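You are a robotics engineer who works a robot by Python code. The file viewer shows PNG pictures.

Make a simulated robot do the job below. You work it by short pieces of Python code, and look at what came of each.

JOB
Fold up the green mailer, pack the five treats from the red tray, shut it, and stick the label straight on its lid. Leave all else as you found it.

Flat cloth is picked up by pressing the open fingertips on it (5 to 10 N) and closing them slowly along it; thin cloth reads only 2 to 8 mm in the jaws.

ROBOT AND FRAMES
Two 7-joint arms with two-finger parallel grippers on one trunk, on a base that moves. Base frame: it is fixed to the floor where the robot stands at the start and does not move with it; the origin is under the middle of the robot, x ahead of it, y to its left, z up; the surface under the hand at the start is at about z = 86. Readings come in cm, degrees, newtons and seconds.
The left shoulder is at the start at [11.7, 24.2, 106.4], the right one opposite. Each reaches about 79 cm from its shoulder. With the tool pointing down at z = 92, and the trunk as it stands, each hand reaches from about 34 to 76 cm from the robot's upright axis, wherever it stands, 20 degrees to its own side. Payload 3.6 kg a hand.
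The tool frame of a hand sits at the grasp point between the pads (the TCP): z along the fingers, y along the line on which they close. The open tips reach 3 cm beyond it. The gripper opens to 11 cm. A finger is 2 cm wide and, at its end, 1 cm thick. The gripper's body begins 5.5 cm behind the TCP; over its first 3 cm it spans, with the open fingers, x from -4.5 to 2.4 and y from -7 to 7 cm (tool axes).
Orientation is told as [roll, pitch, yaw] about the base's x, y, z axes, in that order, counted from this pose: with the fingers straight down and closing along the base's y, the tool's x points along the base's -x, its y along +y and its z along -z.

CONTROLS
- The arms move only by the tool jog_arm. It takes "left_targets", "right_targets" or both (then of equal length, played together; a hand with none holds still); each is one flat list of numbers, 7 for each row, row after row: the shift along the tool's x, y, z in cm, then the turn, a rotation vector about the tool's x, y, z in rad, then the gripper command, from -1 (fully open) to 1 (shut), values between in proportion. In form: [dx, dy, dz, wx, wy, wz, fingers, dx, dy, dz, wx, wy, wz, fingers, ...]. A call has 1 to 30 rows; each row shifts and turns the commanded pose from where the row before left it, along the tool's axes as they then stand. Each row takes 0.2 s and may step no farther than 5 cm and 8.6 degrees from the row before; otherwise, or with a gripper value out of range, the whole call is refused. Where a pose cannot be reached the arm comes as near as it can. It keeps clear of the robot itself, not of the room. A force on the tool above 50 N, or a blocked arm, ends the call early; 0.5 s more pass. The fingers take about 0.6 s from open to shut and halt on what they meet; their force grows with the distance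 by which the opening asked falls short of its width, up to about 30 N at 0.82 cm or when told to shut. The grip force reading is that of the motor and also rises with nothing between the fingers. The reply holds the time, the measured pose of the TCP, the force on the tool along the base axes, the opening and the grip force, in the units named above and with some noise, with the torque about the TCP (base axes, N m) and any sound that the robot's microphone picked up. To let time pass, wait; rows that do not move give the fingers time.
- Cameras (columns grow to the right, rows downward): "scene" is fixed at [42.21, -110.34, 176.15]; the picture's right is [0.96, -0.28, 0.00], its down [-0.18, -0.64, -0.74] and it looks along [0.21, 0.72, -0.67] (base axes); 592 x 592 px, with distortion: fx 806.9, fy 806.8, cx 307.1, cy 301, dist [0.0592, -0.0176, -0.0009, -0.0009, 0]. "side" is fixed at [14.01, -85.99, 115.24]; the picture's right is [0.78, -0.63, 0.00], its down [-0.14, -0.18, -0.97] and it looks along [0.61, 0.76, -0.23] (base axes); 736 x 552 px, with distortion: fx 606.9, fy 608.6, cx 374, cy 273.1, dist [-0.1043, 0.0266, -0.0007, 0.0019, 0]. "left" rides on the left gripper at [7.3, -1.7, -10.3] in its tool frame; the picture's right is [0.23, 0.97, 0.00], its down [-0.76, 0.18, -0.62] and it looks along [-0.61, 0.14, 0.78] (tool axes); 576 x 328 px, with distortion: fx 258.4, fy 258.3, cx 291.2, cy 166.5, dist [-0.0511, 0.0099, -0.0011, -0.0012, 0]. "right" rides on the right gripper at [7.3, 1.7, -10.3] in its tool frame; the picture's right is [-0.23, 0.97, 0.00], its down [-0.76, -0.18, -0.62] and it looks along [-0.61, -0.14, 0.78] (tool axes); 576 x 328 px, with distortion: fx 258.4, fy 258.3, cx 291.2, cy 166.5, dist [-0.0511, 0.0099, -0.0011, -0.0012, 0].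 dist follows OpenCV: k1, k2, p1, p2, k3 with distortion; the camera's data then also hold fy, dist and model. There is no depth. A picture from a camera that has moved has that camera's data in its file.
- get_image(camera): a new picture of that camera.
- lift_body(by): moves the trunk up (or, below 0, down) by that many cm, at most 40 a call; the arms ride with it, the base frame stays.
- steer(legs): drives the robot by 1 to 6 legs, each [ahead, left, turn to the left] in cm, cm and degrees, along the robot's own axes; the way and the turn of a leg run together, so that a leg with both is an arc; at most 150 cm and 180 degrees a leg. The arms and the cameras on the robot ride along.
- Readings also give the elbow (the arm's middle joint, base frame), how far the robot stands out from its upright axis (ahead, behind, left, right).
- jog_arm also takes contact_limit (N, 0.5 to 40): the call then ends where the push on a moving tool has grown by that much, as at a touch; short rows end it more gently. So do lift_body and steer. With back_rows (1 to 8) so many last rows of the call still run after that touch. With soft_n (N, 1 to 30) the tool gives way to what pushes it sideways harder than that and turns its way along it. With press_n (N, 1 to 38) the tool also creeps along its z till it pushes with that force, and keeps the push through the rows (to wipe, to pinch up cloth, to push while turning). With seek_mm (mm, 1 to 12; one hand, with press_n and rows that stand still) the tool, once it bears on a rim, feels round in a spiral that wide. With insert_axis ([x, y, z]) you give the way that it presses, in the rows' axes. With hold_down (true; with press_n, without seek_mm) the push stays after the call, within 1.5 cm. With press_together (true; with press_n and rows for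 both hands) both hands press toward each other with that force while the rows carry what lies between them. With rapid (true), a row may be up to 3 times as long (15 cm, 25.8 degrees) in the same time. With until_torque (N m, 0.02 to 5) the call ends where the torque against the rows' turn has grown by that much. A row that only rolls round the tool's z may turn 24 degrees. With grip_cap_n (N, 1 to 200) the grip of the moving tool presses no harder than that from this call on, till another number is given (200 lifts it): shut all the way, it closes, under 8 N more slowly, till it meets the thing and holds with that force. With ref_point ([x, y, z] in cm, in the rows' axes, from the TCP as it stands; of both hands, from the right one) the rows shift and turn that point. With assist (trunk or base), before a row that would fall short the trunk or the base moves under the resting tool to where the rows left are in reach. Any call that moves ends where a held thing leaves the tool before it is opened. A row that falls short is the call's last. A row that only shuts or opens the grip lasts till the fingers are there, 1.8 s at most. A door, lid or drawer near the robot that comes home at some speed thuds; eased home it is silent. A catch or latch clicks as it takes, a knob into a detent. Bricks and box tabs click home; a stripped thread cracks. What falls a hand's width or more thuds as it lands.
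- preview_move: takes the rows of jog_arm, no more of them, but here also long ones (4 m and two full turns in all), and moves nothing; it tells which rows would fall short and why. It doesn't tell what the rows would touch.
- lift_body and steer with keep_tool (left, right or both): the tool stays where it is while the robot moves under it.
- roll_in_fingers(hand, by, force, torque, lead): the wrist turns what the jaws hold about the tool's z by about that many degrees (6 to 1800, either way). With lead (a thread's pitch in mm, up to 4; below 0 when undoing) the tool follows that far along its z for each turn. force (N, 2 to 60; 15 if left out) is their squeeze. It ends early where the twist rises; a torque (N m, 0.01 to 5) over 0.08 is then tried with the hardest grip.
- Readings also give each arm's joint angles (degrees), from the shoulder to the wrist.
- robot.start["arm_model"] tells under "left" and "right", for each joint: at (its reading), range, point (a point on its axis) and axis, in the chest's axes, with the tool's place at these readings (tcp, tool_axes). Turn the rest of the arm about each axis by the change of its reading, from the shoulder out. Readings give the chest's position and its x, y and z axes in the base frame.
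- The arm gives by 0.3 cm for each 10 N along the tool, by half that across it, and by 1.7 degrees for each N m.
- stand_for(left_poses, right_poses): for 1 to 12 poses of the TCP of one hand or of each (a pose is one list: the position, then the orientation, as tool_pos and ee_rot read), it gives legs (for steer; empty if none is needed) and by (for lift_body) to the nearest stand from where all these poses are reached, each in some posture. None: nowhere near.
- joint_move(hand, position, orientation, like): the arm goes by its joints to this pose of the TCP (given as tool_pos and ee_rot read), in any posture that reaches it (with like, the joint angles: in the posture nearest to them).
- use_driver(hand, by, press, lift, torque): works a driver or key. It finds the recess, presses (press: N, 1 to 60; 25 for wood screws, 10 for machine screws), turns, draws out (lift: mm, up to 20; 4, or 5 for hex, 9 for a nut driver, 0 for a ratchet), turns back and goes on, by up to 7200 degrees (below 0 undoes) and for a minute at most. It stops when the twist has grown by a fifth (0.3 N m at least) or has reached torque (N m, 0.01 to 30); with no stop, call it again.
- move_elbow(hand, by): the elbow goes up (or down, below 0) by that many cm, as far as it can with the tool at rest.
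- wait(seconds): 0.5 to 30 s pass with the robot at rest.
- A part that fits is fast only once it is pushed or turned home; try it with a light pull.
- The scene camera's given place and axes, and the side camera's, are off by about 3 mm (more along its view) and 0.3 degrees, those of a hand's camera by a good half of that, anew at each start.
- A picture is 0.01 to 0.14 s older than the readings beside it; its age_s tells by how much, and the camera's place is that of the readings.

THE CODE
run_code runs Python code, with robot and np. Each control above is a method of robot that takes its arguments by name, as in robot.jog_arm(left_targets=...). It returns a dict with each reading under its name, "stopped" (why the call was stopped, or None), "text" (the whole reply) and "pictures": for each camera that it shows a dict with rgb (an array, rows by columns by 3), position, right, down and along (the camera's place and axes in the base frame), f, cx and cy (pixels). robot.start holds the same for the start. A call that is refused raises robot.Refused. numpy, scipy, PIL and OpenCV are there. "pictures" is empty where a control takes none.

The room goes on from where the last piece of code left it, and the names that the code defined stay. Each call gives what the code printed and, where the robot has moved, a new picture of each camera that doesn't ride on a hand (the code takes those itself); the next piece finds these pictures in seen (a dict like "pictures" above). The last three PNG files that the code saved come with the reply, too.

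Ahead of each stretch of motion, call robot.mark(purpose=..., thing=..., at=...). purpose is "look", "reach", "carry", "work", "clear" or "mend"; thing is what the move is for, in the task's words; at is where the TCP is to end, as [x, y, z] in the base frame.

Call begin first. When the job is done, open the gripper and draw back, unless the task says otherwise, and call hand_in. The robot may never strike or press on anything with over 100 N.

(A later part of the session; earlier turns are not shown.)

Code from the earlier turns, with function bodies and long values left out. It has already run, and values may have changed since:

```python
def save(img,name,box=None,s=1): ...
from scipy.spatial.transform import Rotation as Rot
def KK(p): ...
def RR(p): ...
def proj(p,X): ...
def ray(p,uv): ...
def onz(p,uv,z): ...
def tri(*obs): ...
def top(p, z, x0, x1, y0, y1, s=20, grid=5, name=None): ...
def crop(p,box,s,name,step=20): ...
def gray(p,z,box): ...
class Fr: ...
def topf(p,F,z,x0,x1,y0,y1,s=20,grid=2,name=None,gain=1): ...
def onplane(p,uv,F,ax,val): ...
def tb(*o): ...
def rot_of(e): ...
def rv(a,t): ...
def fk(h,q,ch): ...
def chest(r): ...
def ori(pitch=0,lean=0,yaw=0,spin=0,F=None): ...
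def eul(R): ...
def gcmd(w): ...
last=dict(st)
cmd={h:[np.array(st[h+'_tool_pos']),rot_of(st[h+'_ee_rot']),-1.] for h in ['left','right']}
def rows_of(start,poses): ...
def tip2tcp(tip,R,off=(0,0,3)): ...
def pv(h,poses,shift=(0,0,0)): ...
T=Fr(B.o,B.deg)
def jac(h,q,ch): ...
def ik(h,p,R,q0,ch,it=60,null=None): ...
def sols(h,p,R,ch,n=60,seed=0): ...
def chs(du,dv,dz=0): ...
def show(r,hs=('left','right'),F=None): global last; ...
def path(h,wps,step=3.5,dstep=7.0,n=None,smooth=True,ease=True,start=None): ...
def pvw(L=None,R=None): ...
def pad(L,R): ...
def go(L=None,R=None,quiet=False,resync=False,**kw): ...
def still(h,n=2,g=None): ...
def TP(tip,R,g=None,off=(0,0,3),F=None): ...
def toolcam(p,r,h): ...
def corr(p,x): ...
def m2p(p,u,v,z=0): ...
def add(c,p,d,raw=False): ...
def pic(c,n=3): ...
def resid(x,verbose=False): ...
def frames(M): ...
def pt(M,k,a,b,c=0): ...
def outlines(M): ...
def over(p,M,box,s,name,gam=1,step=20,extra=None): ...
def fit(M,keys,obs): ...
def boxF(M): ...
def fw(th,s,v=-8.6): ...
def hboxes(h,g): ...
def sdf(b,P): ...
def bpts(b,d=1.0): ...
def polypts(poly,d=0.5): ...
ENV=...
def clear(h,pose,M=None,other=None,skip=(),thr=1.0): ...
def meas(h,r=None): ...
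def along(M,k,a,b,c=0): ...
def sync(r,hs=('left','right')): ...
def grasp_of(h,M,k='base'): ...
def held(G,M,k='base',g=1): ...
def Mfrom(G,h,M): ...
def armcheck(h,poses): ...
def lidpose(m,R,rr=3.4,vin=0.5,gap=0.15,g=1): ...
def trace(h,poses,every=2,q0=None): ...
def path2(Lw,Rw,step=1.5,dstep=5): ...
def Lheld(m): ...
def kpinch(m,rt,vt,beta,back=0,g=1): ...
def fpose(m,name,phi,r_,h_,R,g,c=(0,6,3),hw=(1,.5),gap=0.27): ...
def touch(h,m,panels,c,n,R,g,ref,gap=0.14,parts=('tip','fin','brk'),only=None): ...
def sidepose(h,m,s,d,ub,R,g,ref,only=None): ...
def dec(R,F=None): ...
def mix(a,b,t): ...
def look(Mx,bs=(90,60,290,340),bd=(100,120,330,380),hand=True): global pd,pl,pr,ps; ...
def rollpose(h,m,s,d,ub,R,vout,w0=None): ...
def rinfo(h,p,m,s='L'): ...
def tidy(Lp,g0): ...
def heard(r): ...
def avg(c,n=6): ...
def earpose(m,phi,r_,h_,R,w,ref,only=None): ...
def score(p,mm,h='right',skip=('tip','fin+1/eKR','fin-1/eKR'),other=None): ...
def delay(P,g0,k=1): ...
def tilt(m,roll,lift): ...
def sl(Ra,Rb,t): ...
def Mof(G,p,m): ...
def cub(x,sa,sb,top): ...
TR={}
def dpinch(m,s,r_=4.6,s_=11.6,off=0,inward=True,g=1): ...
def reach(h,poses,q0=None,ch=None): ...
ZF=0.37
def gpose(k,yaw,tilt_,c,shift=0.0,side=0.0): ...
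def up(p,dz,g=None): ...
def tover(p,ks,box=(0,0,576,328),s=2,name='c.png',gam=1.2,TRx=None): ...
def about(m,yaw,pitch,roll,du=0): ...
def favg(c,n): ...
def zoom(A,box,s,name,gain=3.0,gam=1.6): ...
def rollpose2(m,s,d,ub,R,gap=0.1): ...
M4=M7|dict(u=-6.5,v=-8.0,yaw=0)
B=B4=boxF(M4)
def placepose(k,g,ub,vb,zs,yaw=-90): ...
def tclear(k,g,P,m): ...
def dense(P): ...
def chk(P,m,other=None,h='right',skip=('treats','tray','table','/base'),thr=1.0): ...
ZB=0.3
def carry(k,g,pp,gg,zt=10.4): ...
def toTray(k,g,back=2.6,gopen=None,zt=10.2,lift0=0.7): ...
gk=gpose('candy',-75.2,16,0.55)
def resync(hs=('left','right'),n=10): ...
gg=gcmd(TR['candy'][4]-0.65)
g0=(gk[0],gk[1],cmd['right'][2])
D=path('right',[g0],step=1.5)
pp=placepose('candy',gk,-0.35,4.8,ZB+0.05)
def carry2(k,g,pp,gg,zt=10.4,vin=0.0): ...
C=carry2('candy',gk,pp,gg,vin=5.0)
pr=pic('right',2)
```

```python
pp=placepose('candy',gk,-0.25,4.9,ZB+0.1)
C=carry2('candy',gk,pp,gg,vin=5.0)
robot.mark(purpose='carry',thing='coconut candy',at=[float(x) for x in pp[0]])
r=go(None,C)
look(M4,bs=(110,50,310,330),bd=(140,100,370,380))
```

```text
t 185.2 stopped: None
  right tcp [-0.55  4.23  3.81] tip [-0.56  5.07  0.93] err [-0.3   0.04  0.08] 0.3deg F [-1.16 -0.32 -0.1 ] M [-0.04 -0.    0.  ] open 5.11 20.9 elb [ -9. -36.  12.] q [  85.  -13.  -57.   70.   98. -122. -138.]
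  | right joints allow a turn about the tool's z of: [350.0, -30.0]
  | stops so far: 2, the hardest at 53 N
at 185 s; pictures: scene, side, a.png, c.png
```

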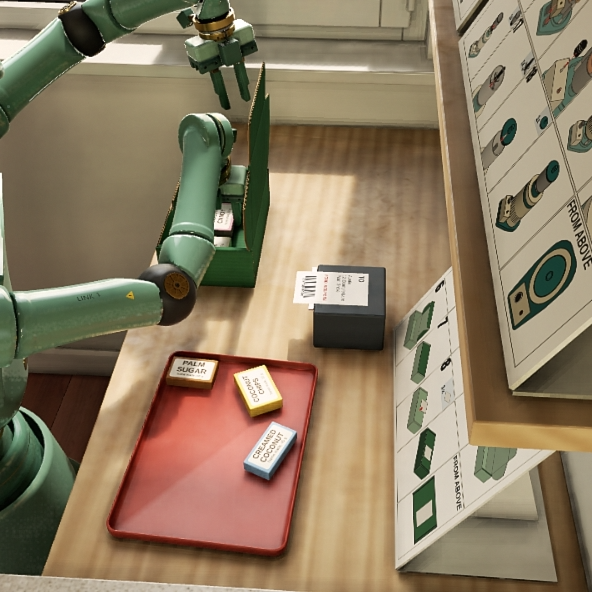

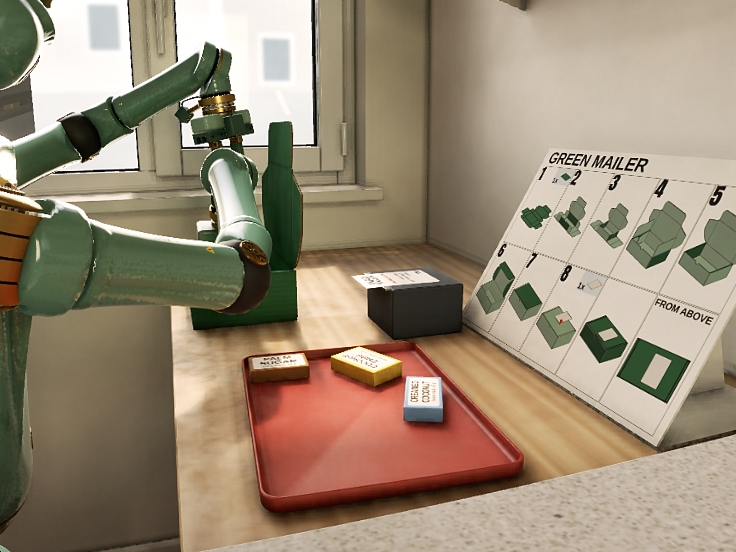

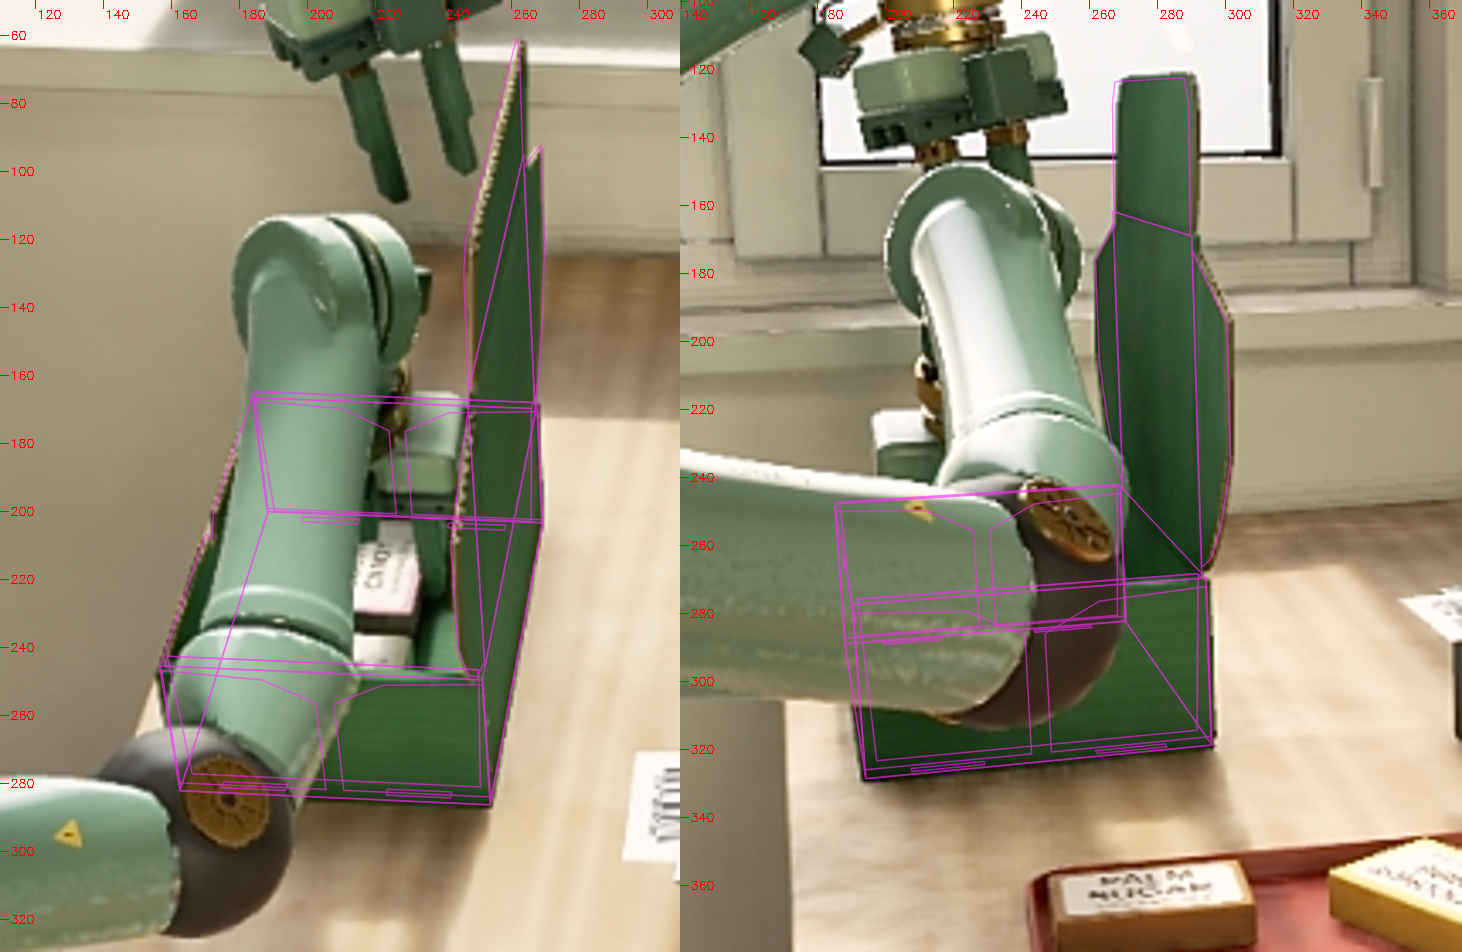

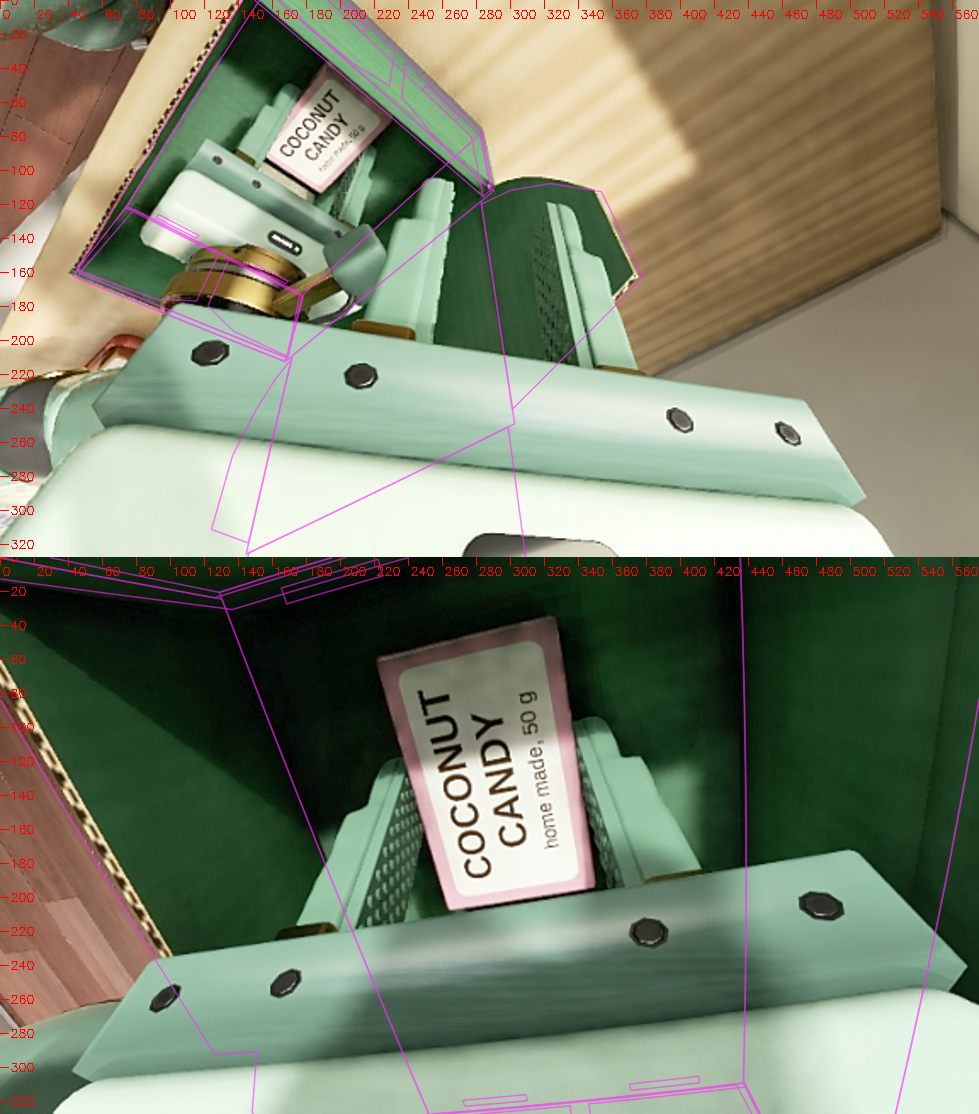

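```python
def toTray(g,gopen,back=2.4,zt=10.2,dz0=-0.1,vout=0.0):
    c=tuple(cmd['right']); a=T.l(c[0]); b=T.l(g[0])
    P=[(c[0]+np.array([0,0,dz0]),c[1],c[2]),(c[0]+np.array([0,0,dz0]),c[1],gopen)]
    zt3=zt+3
    pre=(g[0]+np.array([0,0,back]),g[1],g[2])
    W=[]
    if vout>0: W+=[(T.w([a[0],a[1]-0.15*vout,a[2]+2.8]),c[1],gopen)]
    W+=[(T.w([a[0],a[1]-vout,zt3-1.0]),c[1],gopen),(T.w([a[0]+(0.2 if b[0]>0 else -0.3),min(a[1]-6,-22.5),zt3+0.6]),sl(c[1],g[1],.15),gopen),
       (T.w([a[0]*.4+b[0]*.6,(-22+b[1])/2-3,max(b[2]+back+3,zt3-1.5)]),sl(c[1],g[1],.7),g[2]),pre]
    Q=path('right',W,step=4.2,dstep=7.3,start=P[-1])
    Q=tidy(Q,gopen); gl=Q[-1][2]
    if abs(gl-g[2])>0.004:
        i=next((i for i,q in enumerate(Q) if q[2]!=gopen),len(Q)-5); Q=[(q[0],q[1],gopen if j<i else g[2]) for j,q in enumerate(Q)]
    return P,Q
for tl in (0,8):
    g=gpose('chips',-62.8,tl,0.55)
    P0,P=toTray(g,gcmd(6.4),vout=5)
    print(tl,len(P),pvw(None,P0+P+[g]))
    print(chk(P,M4,meas('left'),thr=1.2), armcheck('right',P+[g]))
print([round(5.5*(1-p[2]),2) for p in P])
```

```text
0 14 every row is in reach
{'body/dR': -0.6, 'fin+1/dR': 0.9, 'brk+1/dR': 0.9, 'cam/dR': 1.2} right elbow [ -9. -68.  10.]..[ -2. -36.  18.] clear (4.2, 'table') ikerr 0.000 q [  73.   48.  -42.  110.  146. -160. -158.]
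8 14 every row is in reach
{'body/dR': -0.4, 'fin+1/dR': 0.9, 'brk+1/dR': 1.0} right elbow [ -9. -69.   9.]..[ -2. -36.  17.] clear (2.6, 'table') ikerr 0.000 q [  68.   48.  -33.  108.  146. -156. -164.]
[6.4, 6.4, 6.4, 6.4, 6.4, 6.4, 6.4, 6.4, 6.4, 5.99, 5.99, 5.99, 5.99, 5.99]
at 185 s; pictures: scene, side
```

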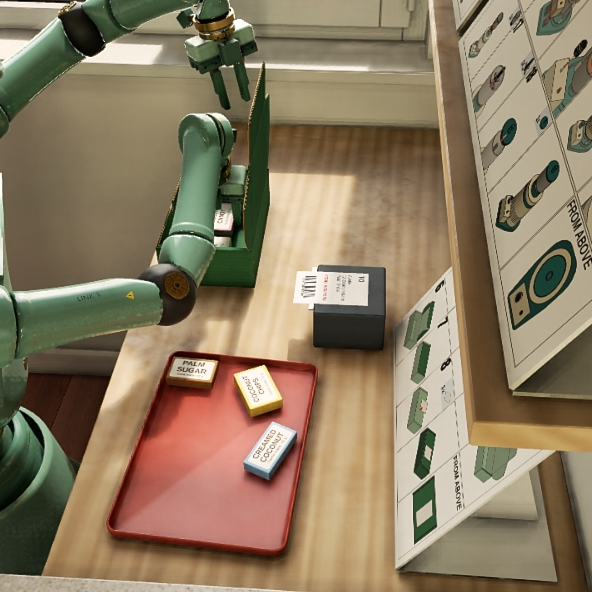

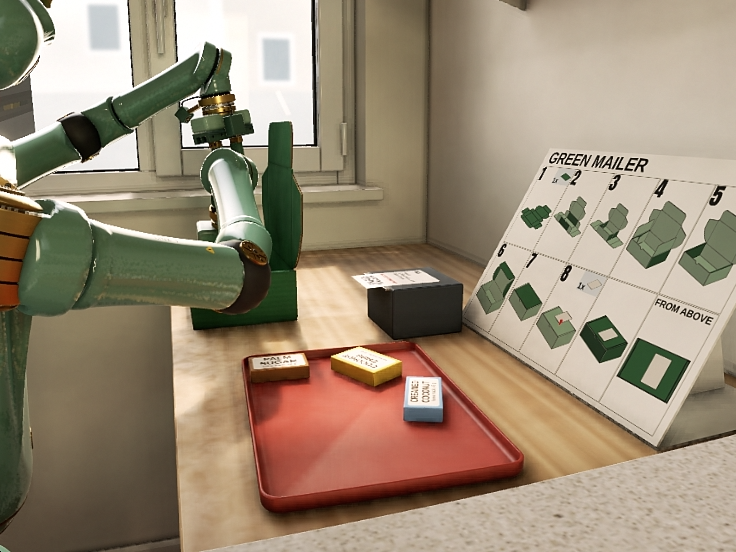

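```python
def manifold(h,g,seeds=40):
    ch=chest(last); out=[]; rng=np.random.default_rng(0); q0=np.array(last[h+'_joint angles'],float)
    for i in range(seeds):
        q=q0+rng.normal(0,1,7)*np.array([35,25,45,15,25,15,10])
        q,e,pts=ik(h,g[0],g[1],q,ch,80)
        if e<0.01: out.append((round(T.l(pts[3])[2]),T.l(pts[3]).round().astype(int).tolist(),q.round().astype(int).tolist()))
    out.sort(); 
    seen_=set()
    for o in out:
        if o[0]//3 in seen_: continue
        seen_.add(o[0]//3); print('   ',o[1],o[2])
for k,y,tl in (('chips',-62.8,0),('cream',-113.6,16),('palm',-184.2,0)):
    print(k,y); manifold('right',gpose(k,y,tl,0.5))
```

```text
chips -62.8
    [-7, -68, 10] [72, 47, -41, 110, 148, -163, -155]
    [-7, -69, 12] [76, 50, -47, 110, 141, -151, -164]
cream -113.6
    [-14, -73, 4] [44, 50, 2, 110, 139, -159, -133]
    [-14, -75, 6] [44, 55, -2, 110, 131, -144, -144]
    [-15, -78, 10] [46, 65, -12, 110, 125, -125, -155]
    [-15, -79, 13] [52, 72, -23, 110, 124, -114, -160]
    [-15, -80, 15] [59, 76, -33, 110, 123, -108, -163]
    [-15, -80, 19] [84, 80, -63, 110, 123, -98, -168]
    [-16, -80, 21] [109, 81, -91, 110, 124, -92, -171]
palm -184.2
    [-7, -68, 10] [74, 48, -49, 130, 151, -156, -15]
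    [-7, -68, 12] [77, 50, -53, 130, 146, -148, -21]
    [-6, -69, 15] [86, 53, -63, 130, 138, -135, -31]
    [-6, -70, 18] [97, 56, -75, 130, 133, -123, -39]
    [-6, -71, 22] [112, 56, -92, 130, 130, -109, -47]
    [-6, -70, 24] [118, 56, -99, 130, 129, -105, -49]
    [-7, -70, 30] [136, 52, -120, 130, 127, -88, -58]
    [-8, -68, 33] [145, 48, -131, 130, 126, -80, -63]
    [-9, -66, 37] [153, 42, -141, 130, 128, -69, -70]
at 185 s; pictures: none, as the robot has not moved
```

```python
def gpose(k,yaw,tilt_,c,shift=0.0,side=0.0,dz=0.0):
    u,v,a,L,Wd,z0,z1=TR[k]; R=ori(0,0,yaw,0,F=T)@Rot.from_euler('y',tilt_,degrees=True).as_matrix()
    e=np.array([np.cos(np.radians(a)),np.sin(np.radians(a))]); n=np.array([-e[1],e[0]])
    tz=ZF+0.27+abs(np.sin(np.radians(tilt_)))+dz
    mid=T.w([*(np.array([u,v])+e*shift+n*side),1.35])
    tip=mid+R[:,2]*((86+tz-mid[2])/R[2,2])
    return (tip-3*R[:,2],R,gcmd(Wd+2*c))
for tl in (-6,-12):
    print(tl); manifold('right',gpose('chips',-62.8,tl,0.5),60)
def toTray(g,gopen,back=2.4,zt=10.2,dz0=-0.1,vout=0.0):
    c=tuple(cmd['right']); a=T.l(c[0]); b=T.l(g[0])
    P=[(c[0]+np.array([0,0,dz0]),c[1],c[2]),(c[0]+np.array([0,0,dz0]),c[1],gopen)]
    zt3=zt+3
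    pre=(g[0]+np.array([0,0,back]),g[1],g[2])
    W=[]
    if vout>0: W+=[(T.w([a[0],a[1]-0.15*vout,a[2]+2.8]),c[1],gopen)]
    W+=[(T.w([a[0],a[1]-vout,zt3-1.0]),c[1],gopen),(T.w([a[0]-0.5,-23.5,zt3+0.6]),sl(c[1],g[1],.12),gopen),
       (T.w([a[0]*.85+b[0]*.15,-33,zt3-0.6]),sl(c[1],g[1],.4),g[2]),
       (T.w([a[0]*.3+b[0]*.7,-33*.3+b[1]*.7,b[2]+back+3]),sl(c[1],g[1],.8),g[2]),pre]
    Q=path('right',W,step=4.2,dstep=7.3,start=P[-1])
    i=next(i for i,q in enumerate(Q) if T.l(q[0])[1]<-25); Q=[(q[0],q[1],gopen if j<i else g[2]) for j,q in enumerate(Q)]
    return P,Q
for tl in (0,-6,-12):
    g=gpose('chips',-62.8,tl,0.55)
    P0,P=toTray(g,gcmd(6.4),vout=5)
    print(tl,len(P),pvw(None,P0+P+[g]))
    print(chk(P,M4,meas('left'),thr=1.2), armcheck('right',P+[g]))
    pp=placepose('chips',g,-0.35,-5.3,ZB+1.71); C=carry2('chips',g,pp,0); print(chk(C,M4,meas('left'),thr=1.2),tclear('chips',g,C,M4),armcheck('right',P+[g]+C))
```

```text
-6
    [-6, -68, 12] [78, 48, -50, 111, 146, -161, -153]
    [-6, -69, 15] [86, 52, -61, 111, 136, -145, -166]
-12
    [-5, -67, 13] [84, 48, -59, 112, 147, -164, -148]
    [-5, -67, 15] [89, 49, -65, 112, 140, -152, -157]
    [-5, -68, 19] [101, 52, -81, 112, 132, -134, -169]
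0 15 every row is in reach
{'body/dR': 1.2} right elbow [ -9. -68.  10.]..[ -2. -36.  18.] clear (4.2, 'table') ikerr 0.000 q [  73.   48.  -43.  110.  146. -159. -158.]
{'cam/dR': 0.0, 'body/dR': 0.2} 2.0 right elbow [ -9. -68.  10.]..[ -2. -36.  23.] clear (4.2, 'table') ikerr 0.000 q [  96.   -0.  -70.   83.  130. -138. -118.]
-6 15 every row is in reach
{} right elbow [ -9. -68.  12.]..[ -2. -36.  18.] clear (5.7, 'table') ikerr 0.000 q [  78.   48.  -50.  111.  147. -162. -152.]
{'cam/dR': -0.5, 'body/dR': 0.0} 2.0 right elbow [ -9. -68.  12.]..[ -2. -36.  26.] clear (5.7, 'table') ikerr 0.000 q [ 100.   -3.  -75.   76.  136. -140. -118.]
-12 14 every row is in reach
{} right elbow [ -9. -67.  13.]..[ -2. -36.  19.] clear (6.6, 'table') ikerr 0.000 q [  84.   48.  -59.  112.  147. -164. -148.]
{'cam/dR': -0.5, 'body/dR': -0.4} 2.0 right elbow [ -9. -67.  13.]..[ -2. -36.  28.] clear (6.6, 'table') ikerr 0.000 q [ 104.   -7.  -81.   69.  142. -142. -118.]
at 185 s; pictures: scene, side
```

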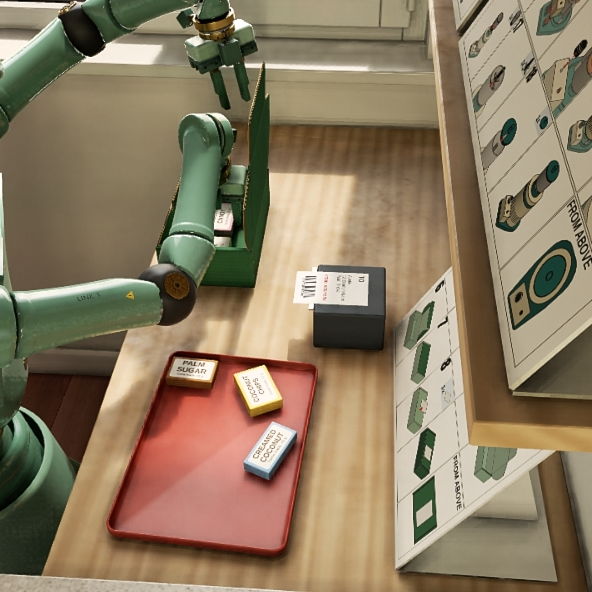

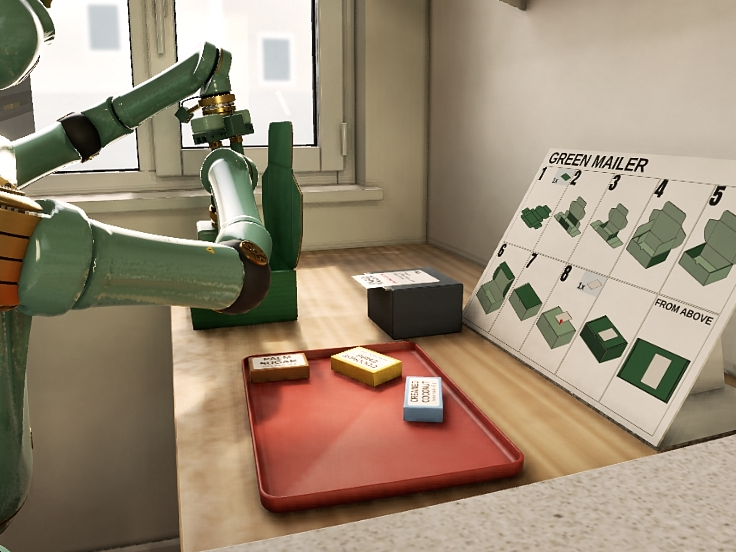

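```python
gk=gpose('chips',-62.8,-8,0.55)
P0,P=toTray(gk,gcmd(6.4),vout=5)
print(pvw(None,P0+P+[gk]),chk(P,M4,meas('left'),thr=1.2), armcheck('right',P+[gk]))
robot.mark(purpose='clear',thing='coconut candy',at=[float(x) for x in P[3][0]])
r=go(None,P0)
robot.mark(purpose='reach',thing='coconut chips',at=[float(x) for x in gk[0]])
r=go(None,P)
pr=pic('right',2); tover(pr,['palm','chips','cream'])
```

```text
every row is in reach {} right elbow [ -9. -67.  12.]..[ -2. -36.  18.] clear (6.2, 'table') ikerr 0.000 q [  80.   48.  -53.  111.  147. -163. -151.]
t 185.9 stopped: None
  right tcp [-0.46  4.22  3.64] tip [-0.47  5.05  0.76] err [-0.21  0.03  0.01] 0.1deg F [-0.16  0.15 -0.6 ] M [-0.01  0.01 -0.02] open 6.43 0.0 elb [ -9. -36.  11.] q [  85.  -13.  -58.   71.   98. -122. -138.]
  | right joints allow a turn about the tool's z of: [350.0, -30.0]
  | stops so far: 2, the hardest at 53 N
t 189.2 stopped: None
  right tcp [ 11.21 -36.35   5.92] tip [ 11.4  -36.71   2.95] err [-0.11 -0.02 -0.13] 0.2deg F [-0.25 -1.05 -0.5 ] M [ 0.04 -0.04 -0.01] open 6.02 0.1 elb [ -5. -69.  17.] q [  92.   51.  -64.  111.  142. -148. -161.]
  | right joints allow a turn about the tool's z of: [360.0, -20.0]
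  | stops so far: 2, the hardest at 53 N
at 189 s; pictures: scene, side, c.png
```

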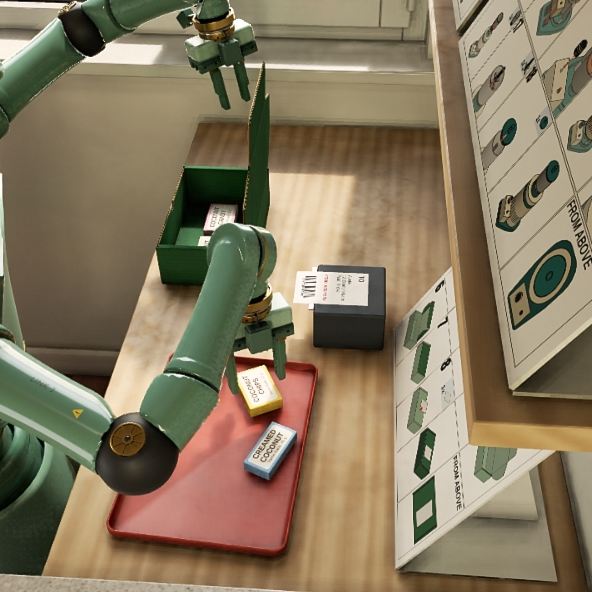

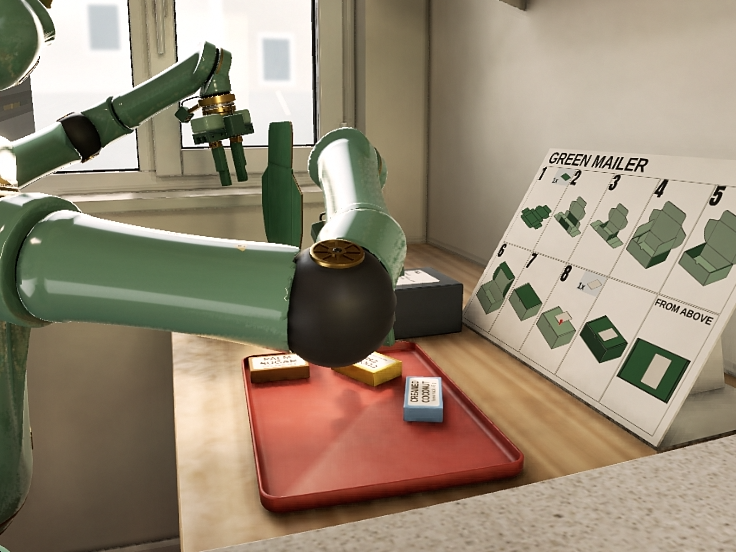

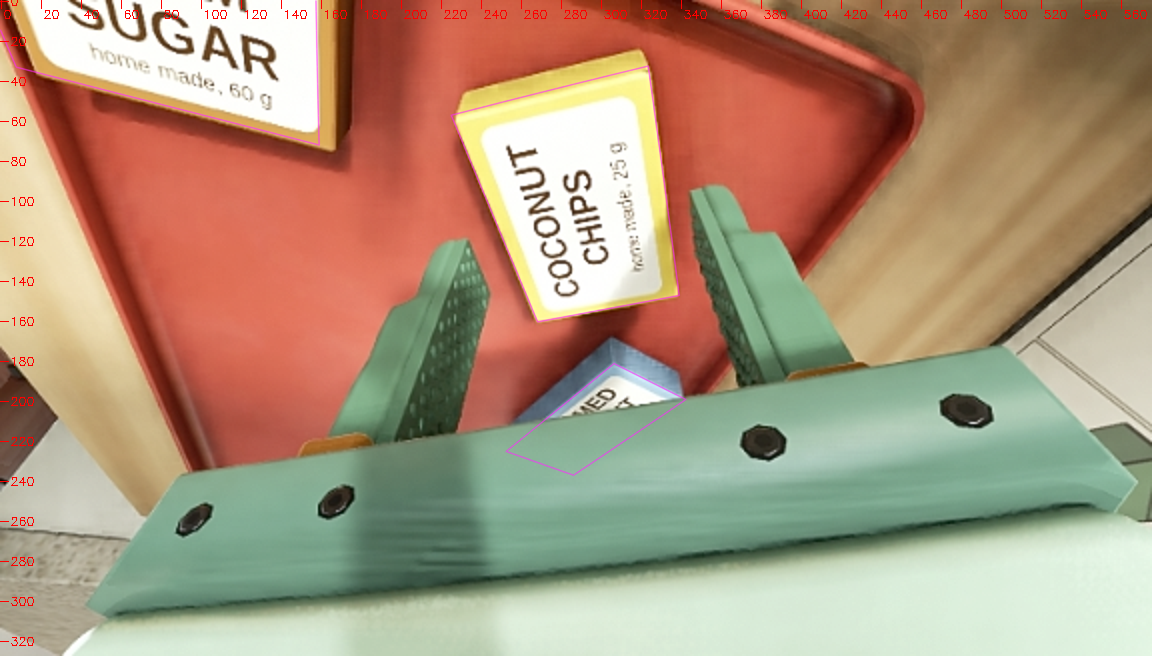

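```python
def carry3(g,pp,gg,zt=10.4,vin=0.0):
    dz=zt-ZF; a=T.l(g[0]); b=T.l(pp[0]); top=max(a[2]+dz,b[2]+2)
    vm=min(-35.5,a[1]+5)
    W=[up(g,2.5,gg),(T.w([a[0]*.5+b[0]*.5,a[1]*.55+vm*.45,a[2]+dz*0.62]),sl(g[1],pp[1],.35),gg),
       (T.w([b[0]-0.5+0.06*(a[0]-b[0]),vm+1.5,a[2]+dz*0.92]),sl(g[1],pp[1],.75),gg),
       (T.w([b[0]-0.7,-25,top]),sl(g[1],pp[1],.97),gg),(T.w([b[0]-0.1,b[1]-0.1-vin,top-0.3]),pp[1],gg)]
    if vin>0: W+=[(T.w([b[0],b[1]-vin*0.18,b[2]+min(4.2,(top-b[2])*.5)]),pp[1],gg)]
    P=path('right',W,step=4.0,dstep=7.3,start=(g[0],g[1],gg))
    return P+path('right',[(pp[0],pp[1],gg)],step=2.0,start=P[-1])
gg=gcmd(TR['chips'][4]-0.65)
pp=placepose('chips',gk,-0.3,-5.3,ZB+1.71+0.1); C=carry3(gk,pp,gg)
D=path('right',[gk],step=1.5)
cl=chk(C,M4,meas('left'),thr=1.3); tc=tclear('chips',gk,C,M4); pv=pvw(None,D+C); print(cl,tc,pv,armcheck('right',D+C))
assert pv.startswith('every') and min(list(cl.values())+[9])>0.7 and tc>1.0
robot.mark(purpose='reach',thing='coconut chips',at=[float(x) for x in gk[0]])
r=go(None,D+[gk,(gk[0],gk[1],gg)])
if abs(r['right_opening']-TR['chips'][4])<0.4 and r['right_grip_force']>10:
    robot.mark(purpose='carry',thing='coconut chips',at=[float(x) for x in pp[0]])
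    r=go(None,C)
look(M4,bs=(110,50,310,330),bd=(140,100,370,380))
```

```text
{} 2.1 every row is in reach right elbow [ -7. -68.  15.]..[ -3. -39.  28.] clear (8.7, 'table') ikerr 0.000 q [ 107.   -4.  -83.   74.  138. -132. -124.]
t 191.1 stopped: None
  right tcp [ 11.15 -36.18   3.68] tip [ 11.34 -36.56   0.71] err [-0.17  0.15  0.03] 0.2deg F [-0.11 -0.57  0.5 ] M [-0.   -0.02  0.  ] open 4.85 18.2 elb [ -6. -68.  15.] q [  87.   51.  -62.  112.  138. -147. -163.]
  | right joints allow a turn about the tool's z of: [360.0, -20.0]
  | stops so far: 2, the hardest at 53 N
t 195.1 stopped: None
  right tcp [-0.58 -4.89  5.34] tip [-0.57 -5.29  2.37] err [-0.28  0.08 -0.05] 0.4deg F [-0.54  0.02 -1.2 ] M [ 0.01 -0.02  0.  ] open 4.85 18.0 elb [ -6. -39.  22.] q [ 108.   -4.  -87.   74.  138. -127. -127.]
  | right joints allow a turn about the tool's z of: [330.0, -70.0]
  | stops so far: 2, the hardest at 53 N
at 195 s; pictures: scene, side, a.png, c.png
```

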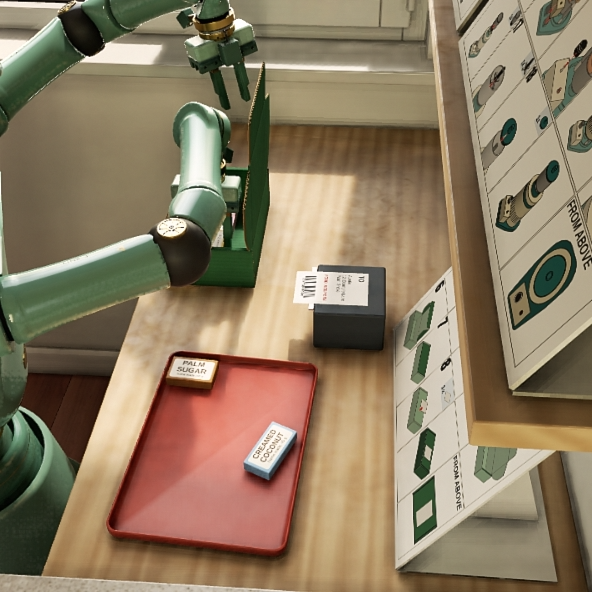

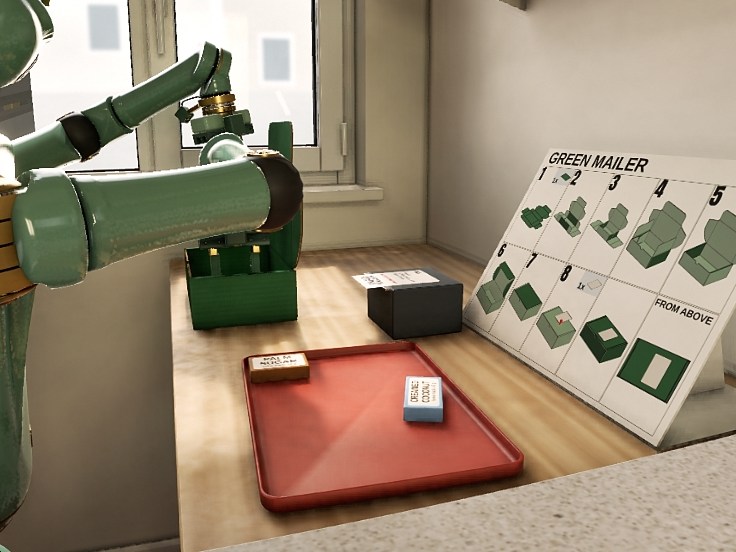

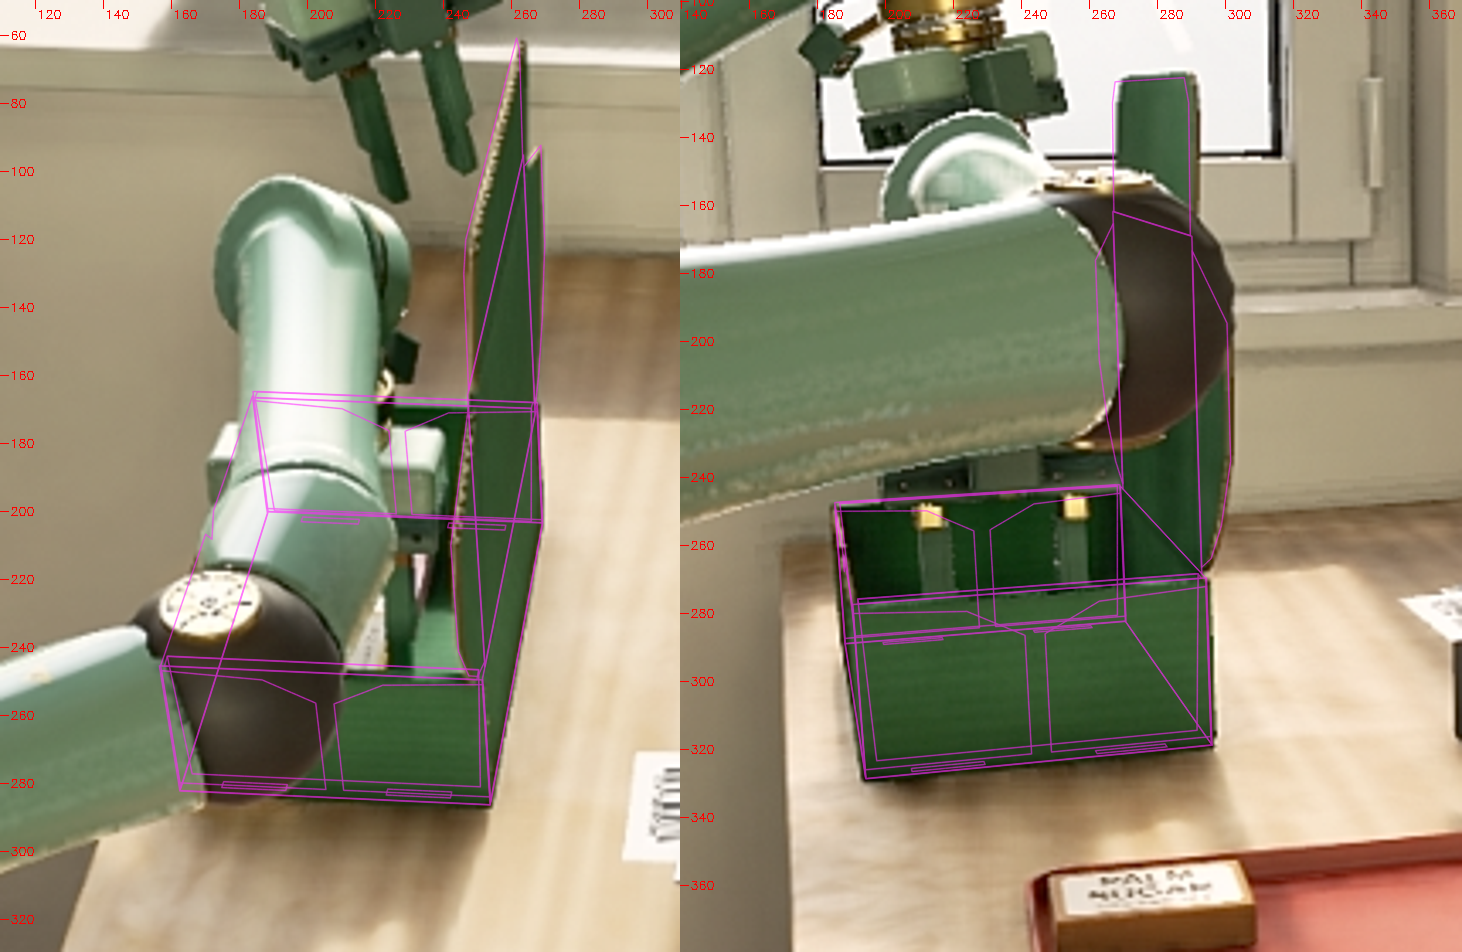

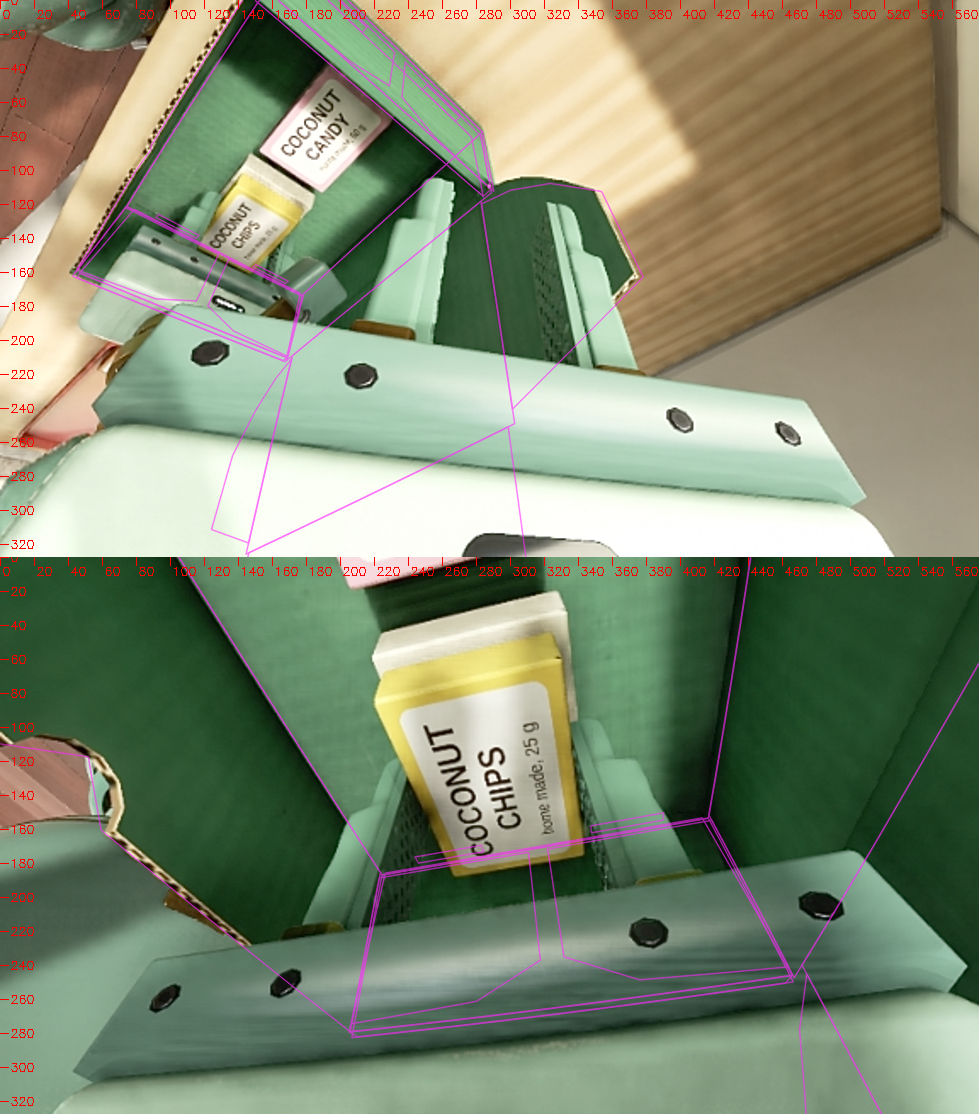

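```python
for tl in (8,12,16):
    g=gpose('cream',-113.6,tl,0.5,shift=-0.7)
    P0,P=toTray(g,gcmd(6.1),dz0=-0.05)
    print(tl,len(P),pvw(None,P0+P+[g]))
    print(chk(P,M4,meas('left'),thr=1.2), armcheck('right',P+[g]))
    pp=placepose('cream',g,-0.3,4.9,ZB+1.74); C=carry3(g,pp,0,vin=4.5); print(chk(C,M4,meas('left'),thr=1.2),tclear('cream',g,C,M4),armcheck('right',P+[g]+C))
print(ENV)
```

```text
8 15 every row is in reach
{'body/dR': 0.7, 'cam/dR': 0.3} right elbow [-14. -79.  19.]..[ -3. -39.  29.] clear (13.2, 'table') ikerr 0.000 q [  91.   77.  -70.  108.  125. -108. -161.]
{'cam/o.house': 1.9, 'cam/o.body': 1.8, 'cam/o.fin-1': 1.4, 'cam/o.tip-1': 1.5} 2.0 right elbow [-15. -80.  19.]..[ -2. -35.  29.] clear (13.1, 'table') ikerr 0.000 q [ 101.  -12.  -75.   62.  116. -114. -140.]
12 15 every row is in reach
{'body/dR': 0.8, 'cam/dR': 0.6} right elbow [-15. -80.  19.]..[ -3. -39.  29.] clear (13.3, 'table') ikerr 0.000 q [  88.   79.  -68.  109.  124. -102. -165.]
{} 2.0 right elbow [-17. -81.  18.]..[ -2. -37.  29.] clear (12.1, 'table') ikerr 0.000 q [  99.   -9.  -74.   67.  113. -111. -140.]
16 15 every row is in reach
{'body/dR': 0.8, 'cam/dR': 1.0} right elbow [-16. -81.  19.]..[ -3. -39.  29.] clear (13.4, 'table') ikerr 0.000 q [  86.   82.  -66.  110.  123.  -96. -170.]
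{} 2.0 right elbow [-18. -82.  17.]..[ -2. -38.  29.] clear (11.2, 'table') ikerr 0.000 q [  97.   -7.  -73.   72.  109. -107. -140.]
{'disp': array([[ 12. ,  23.2],
       [-33.4, -21.5],
       [  0. ,   7.4]]), 'label': array([[  8.8,  12.2],
       [-31.6, -23.6],
       [  7.2,   7.5]]), 'sill': array([[-80. ,  40. ],
       [ 31.3,  45. ],
       [ 12. ,  15.2]]), 'wall': array([[-80. ,  48. ],
       [ 35.4,  45. ],
       [-20. ,  13. ]]), 'window': array([[-80,  48],
       [ 41,  50],
       [ 13,  80]]), 'table': array([[ -17.6 ,   48.  ],
       [-100.  ,   35.  ],
       [  -3.  ,    0.05]]), 'tray': array([[-10.5,  14. ],
       [-71. , -37.8],
       [  0. ,   2.2]]), 'treats': array([[ -9. ,  12. ],
       [-65. , -39.5],
       [  0. ,   3.4]])}
at 195 s; pictures: scene, side
```

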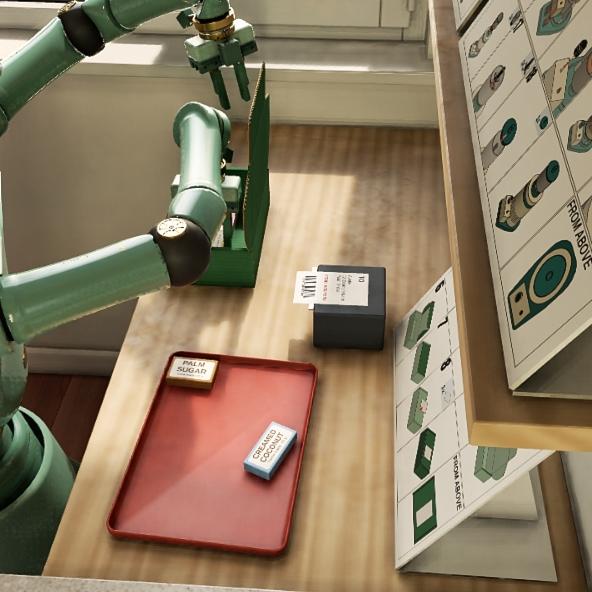

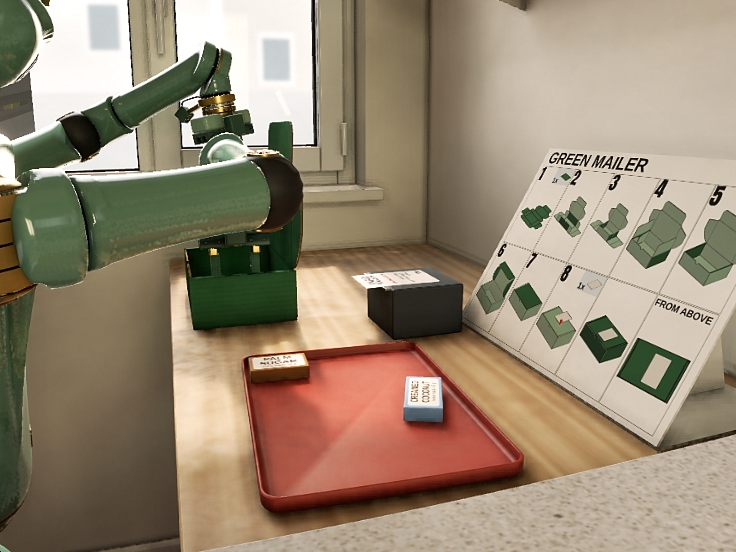

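```python
def toTray(g,gopen,back=2.4,zt=10.2,dz0=-0.1,vout=0.0,fr=(.08,.3,.75)):
    c=tuple(cmd['right']); a=T.l(c[0]); b=T.l(g[0])
    P=[(c[0]+np.array([0,0,dz0]),c[1],c[2]),(c[0]+np.array([0,0,dz0]),c[1],gopen)]
    zt3=zt+3
    pre=(g[0]+np.array([0,0,back]),g[1],g[2])
    W=[]
    if vout>0: W+=[(T.w([a[0],a[1]-0.15*vout,a[2]+2.8]),c[1],gopen)]
    W+=[(T.w([a[0],a[1]-vout,zt3-1.0]),c[1],gopen),(T.w([a[0]-0.9,-23.5,zt3+0.6]),sl(c[1],g[1],fr[0]),gopen),
       (T.w([a[0]*.95+b[0]*.05-0.5,-34,zt3-0.6]),sl(c[1],g[1],fr[1]),g[2]),
       (T.w([a[0]*.35+b[0]*.65,-34*.3+b[1]*.7,b[2]+back+3]),sl(c[1],g[1],fr[2]),g[2]),pre]
    Q=path('right',W,step=4.2,dstep=7.3,start=P[-1])
    i=next(i for i,q in enumerate(Q) if T.l(q[0])[1]<-25); Q=[(q[0],q[1],gopen if j<i else g[2]) for j,q in enumerate(Q)]
    return P,Q
gk=gpose('cream',-113.6,12,0.5,shift=-0.7)
P0,P=toTray(gk,gcmd(6.1),dz0=-0.05)
pv=pvw(None,P0+P+[gk]); cl=chk(P,M4,meas('left'),thr=1.5); print(pv,cl, armcheck('right',P+[gk]))
assert pv.startswith('every') and min(list(cl.values())+[9])>0.9
robot.mark(purpose='clear',thing='coconut chips',at=[float(x) for x in P[3][0]])
r=go(None,P0[1:])
robot.mark(purpose='reach',thing='creamed coconut',at=[float(x) for x in gk[0]])
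r=go(None,P)
pr=pic('right',2); tover(pr,['cream'])
```

```text
every row is in reach {'body/lid': 1.4} right elbow [-15. -80.  19.]..[ -3. -39.  29.] clear (13.4, 'table') ikerr 0.000 q [  89.   79.  -69.  109.  124. -102. -165.]
t 195.8 stopped: None
  right tcp [-0.57 -4.9   5.31] tip [-0.57 -5.32  2.34] err [-0.27  0.06 -0.03] 0.2deg F [-0.05 -0.44  0.1 ] M [-0.   -0.02  0.01] open 6.14 0.0 elb [ -6. -39.  23.] q [ 108.   -4.  -87.   74.  138. -127. -127.]
  | right joints allow a turn about the tool's z of: [330.0, -70.0]
  | stops so far: 2, the hardest at 53 N
t 199.6 stopped: None
  right tcp [ 13.88 -48.23   5.98] tip [ 14.12 -47.66   3.05] err [-0.17  0.09 -0.1 ] 0.3deg F [-0.56  0.65  0.5 ] M [-0.    0.03  0.  ] open 4.96 0.0 elb [-15. -80.  20.] q [  91.   79.  -66.  109.  128. -107. -162.]
  | right joints allow a turn about the tool's z of: [340.0, -10.0]
  | stops so far: 2, the hardest at 53 N
at 200 s; pictures: scene, side, c.png
```

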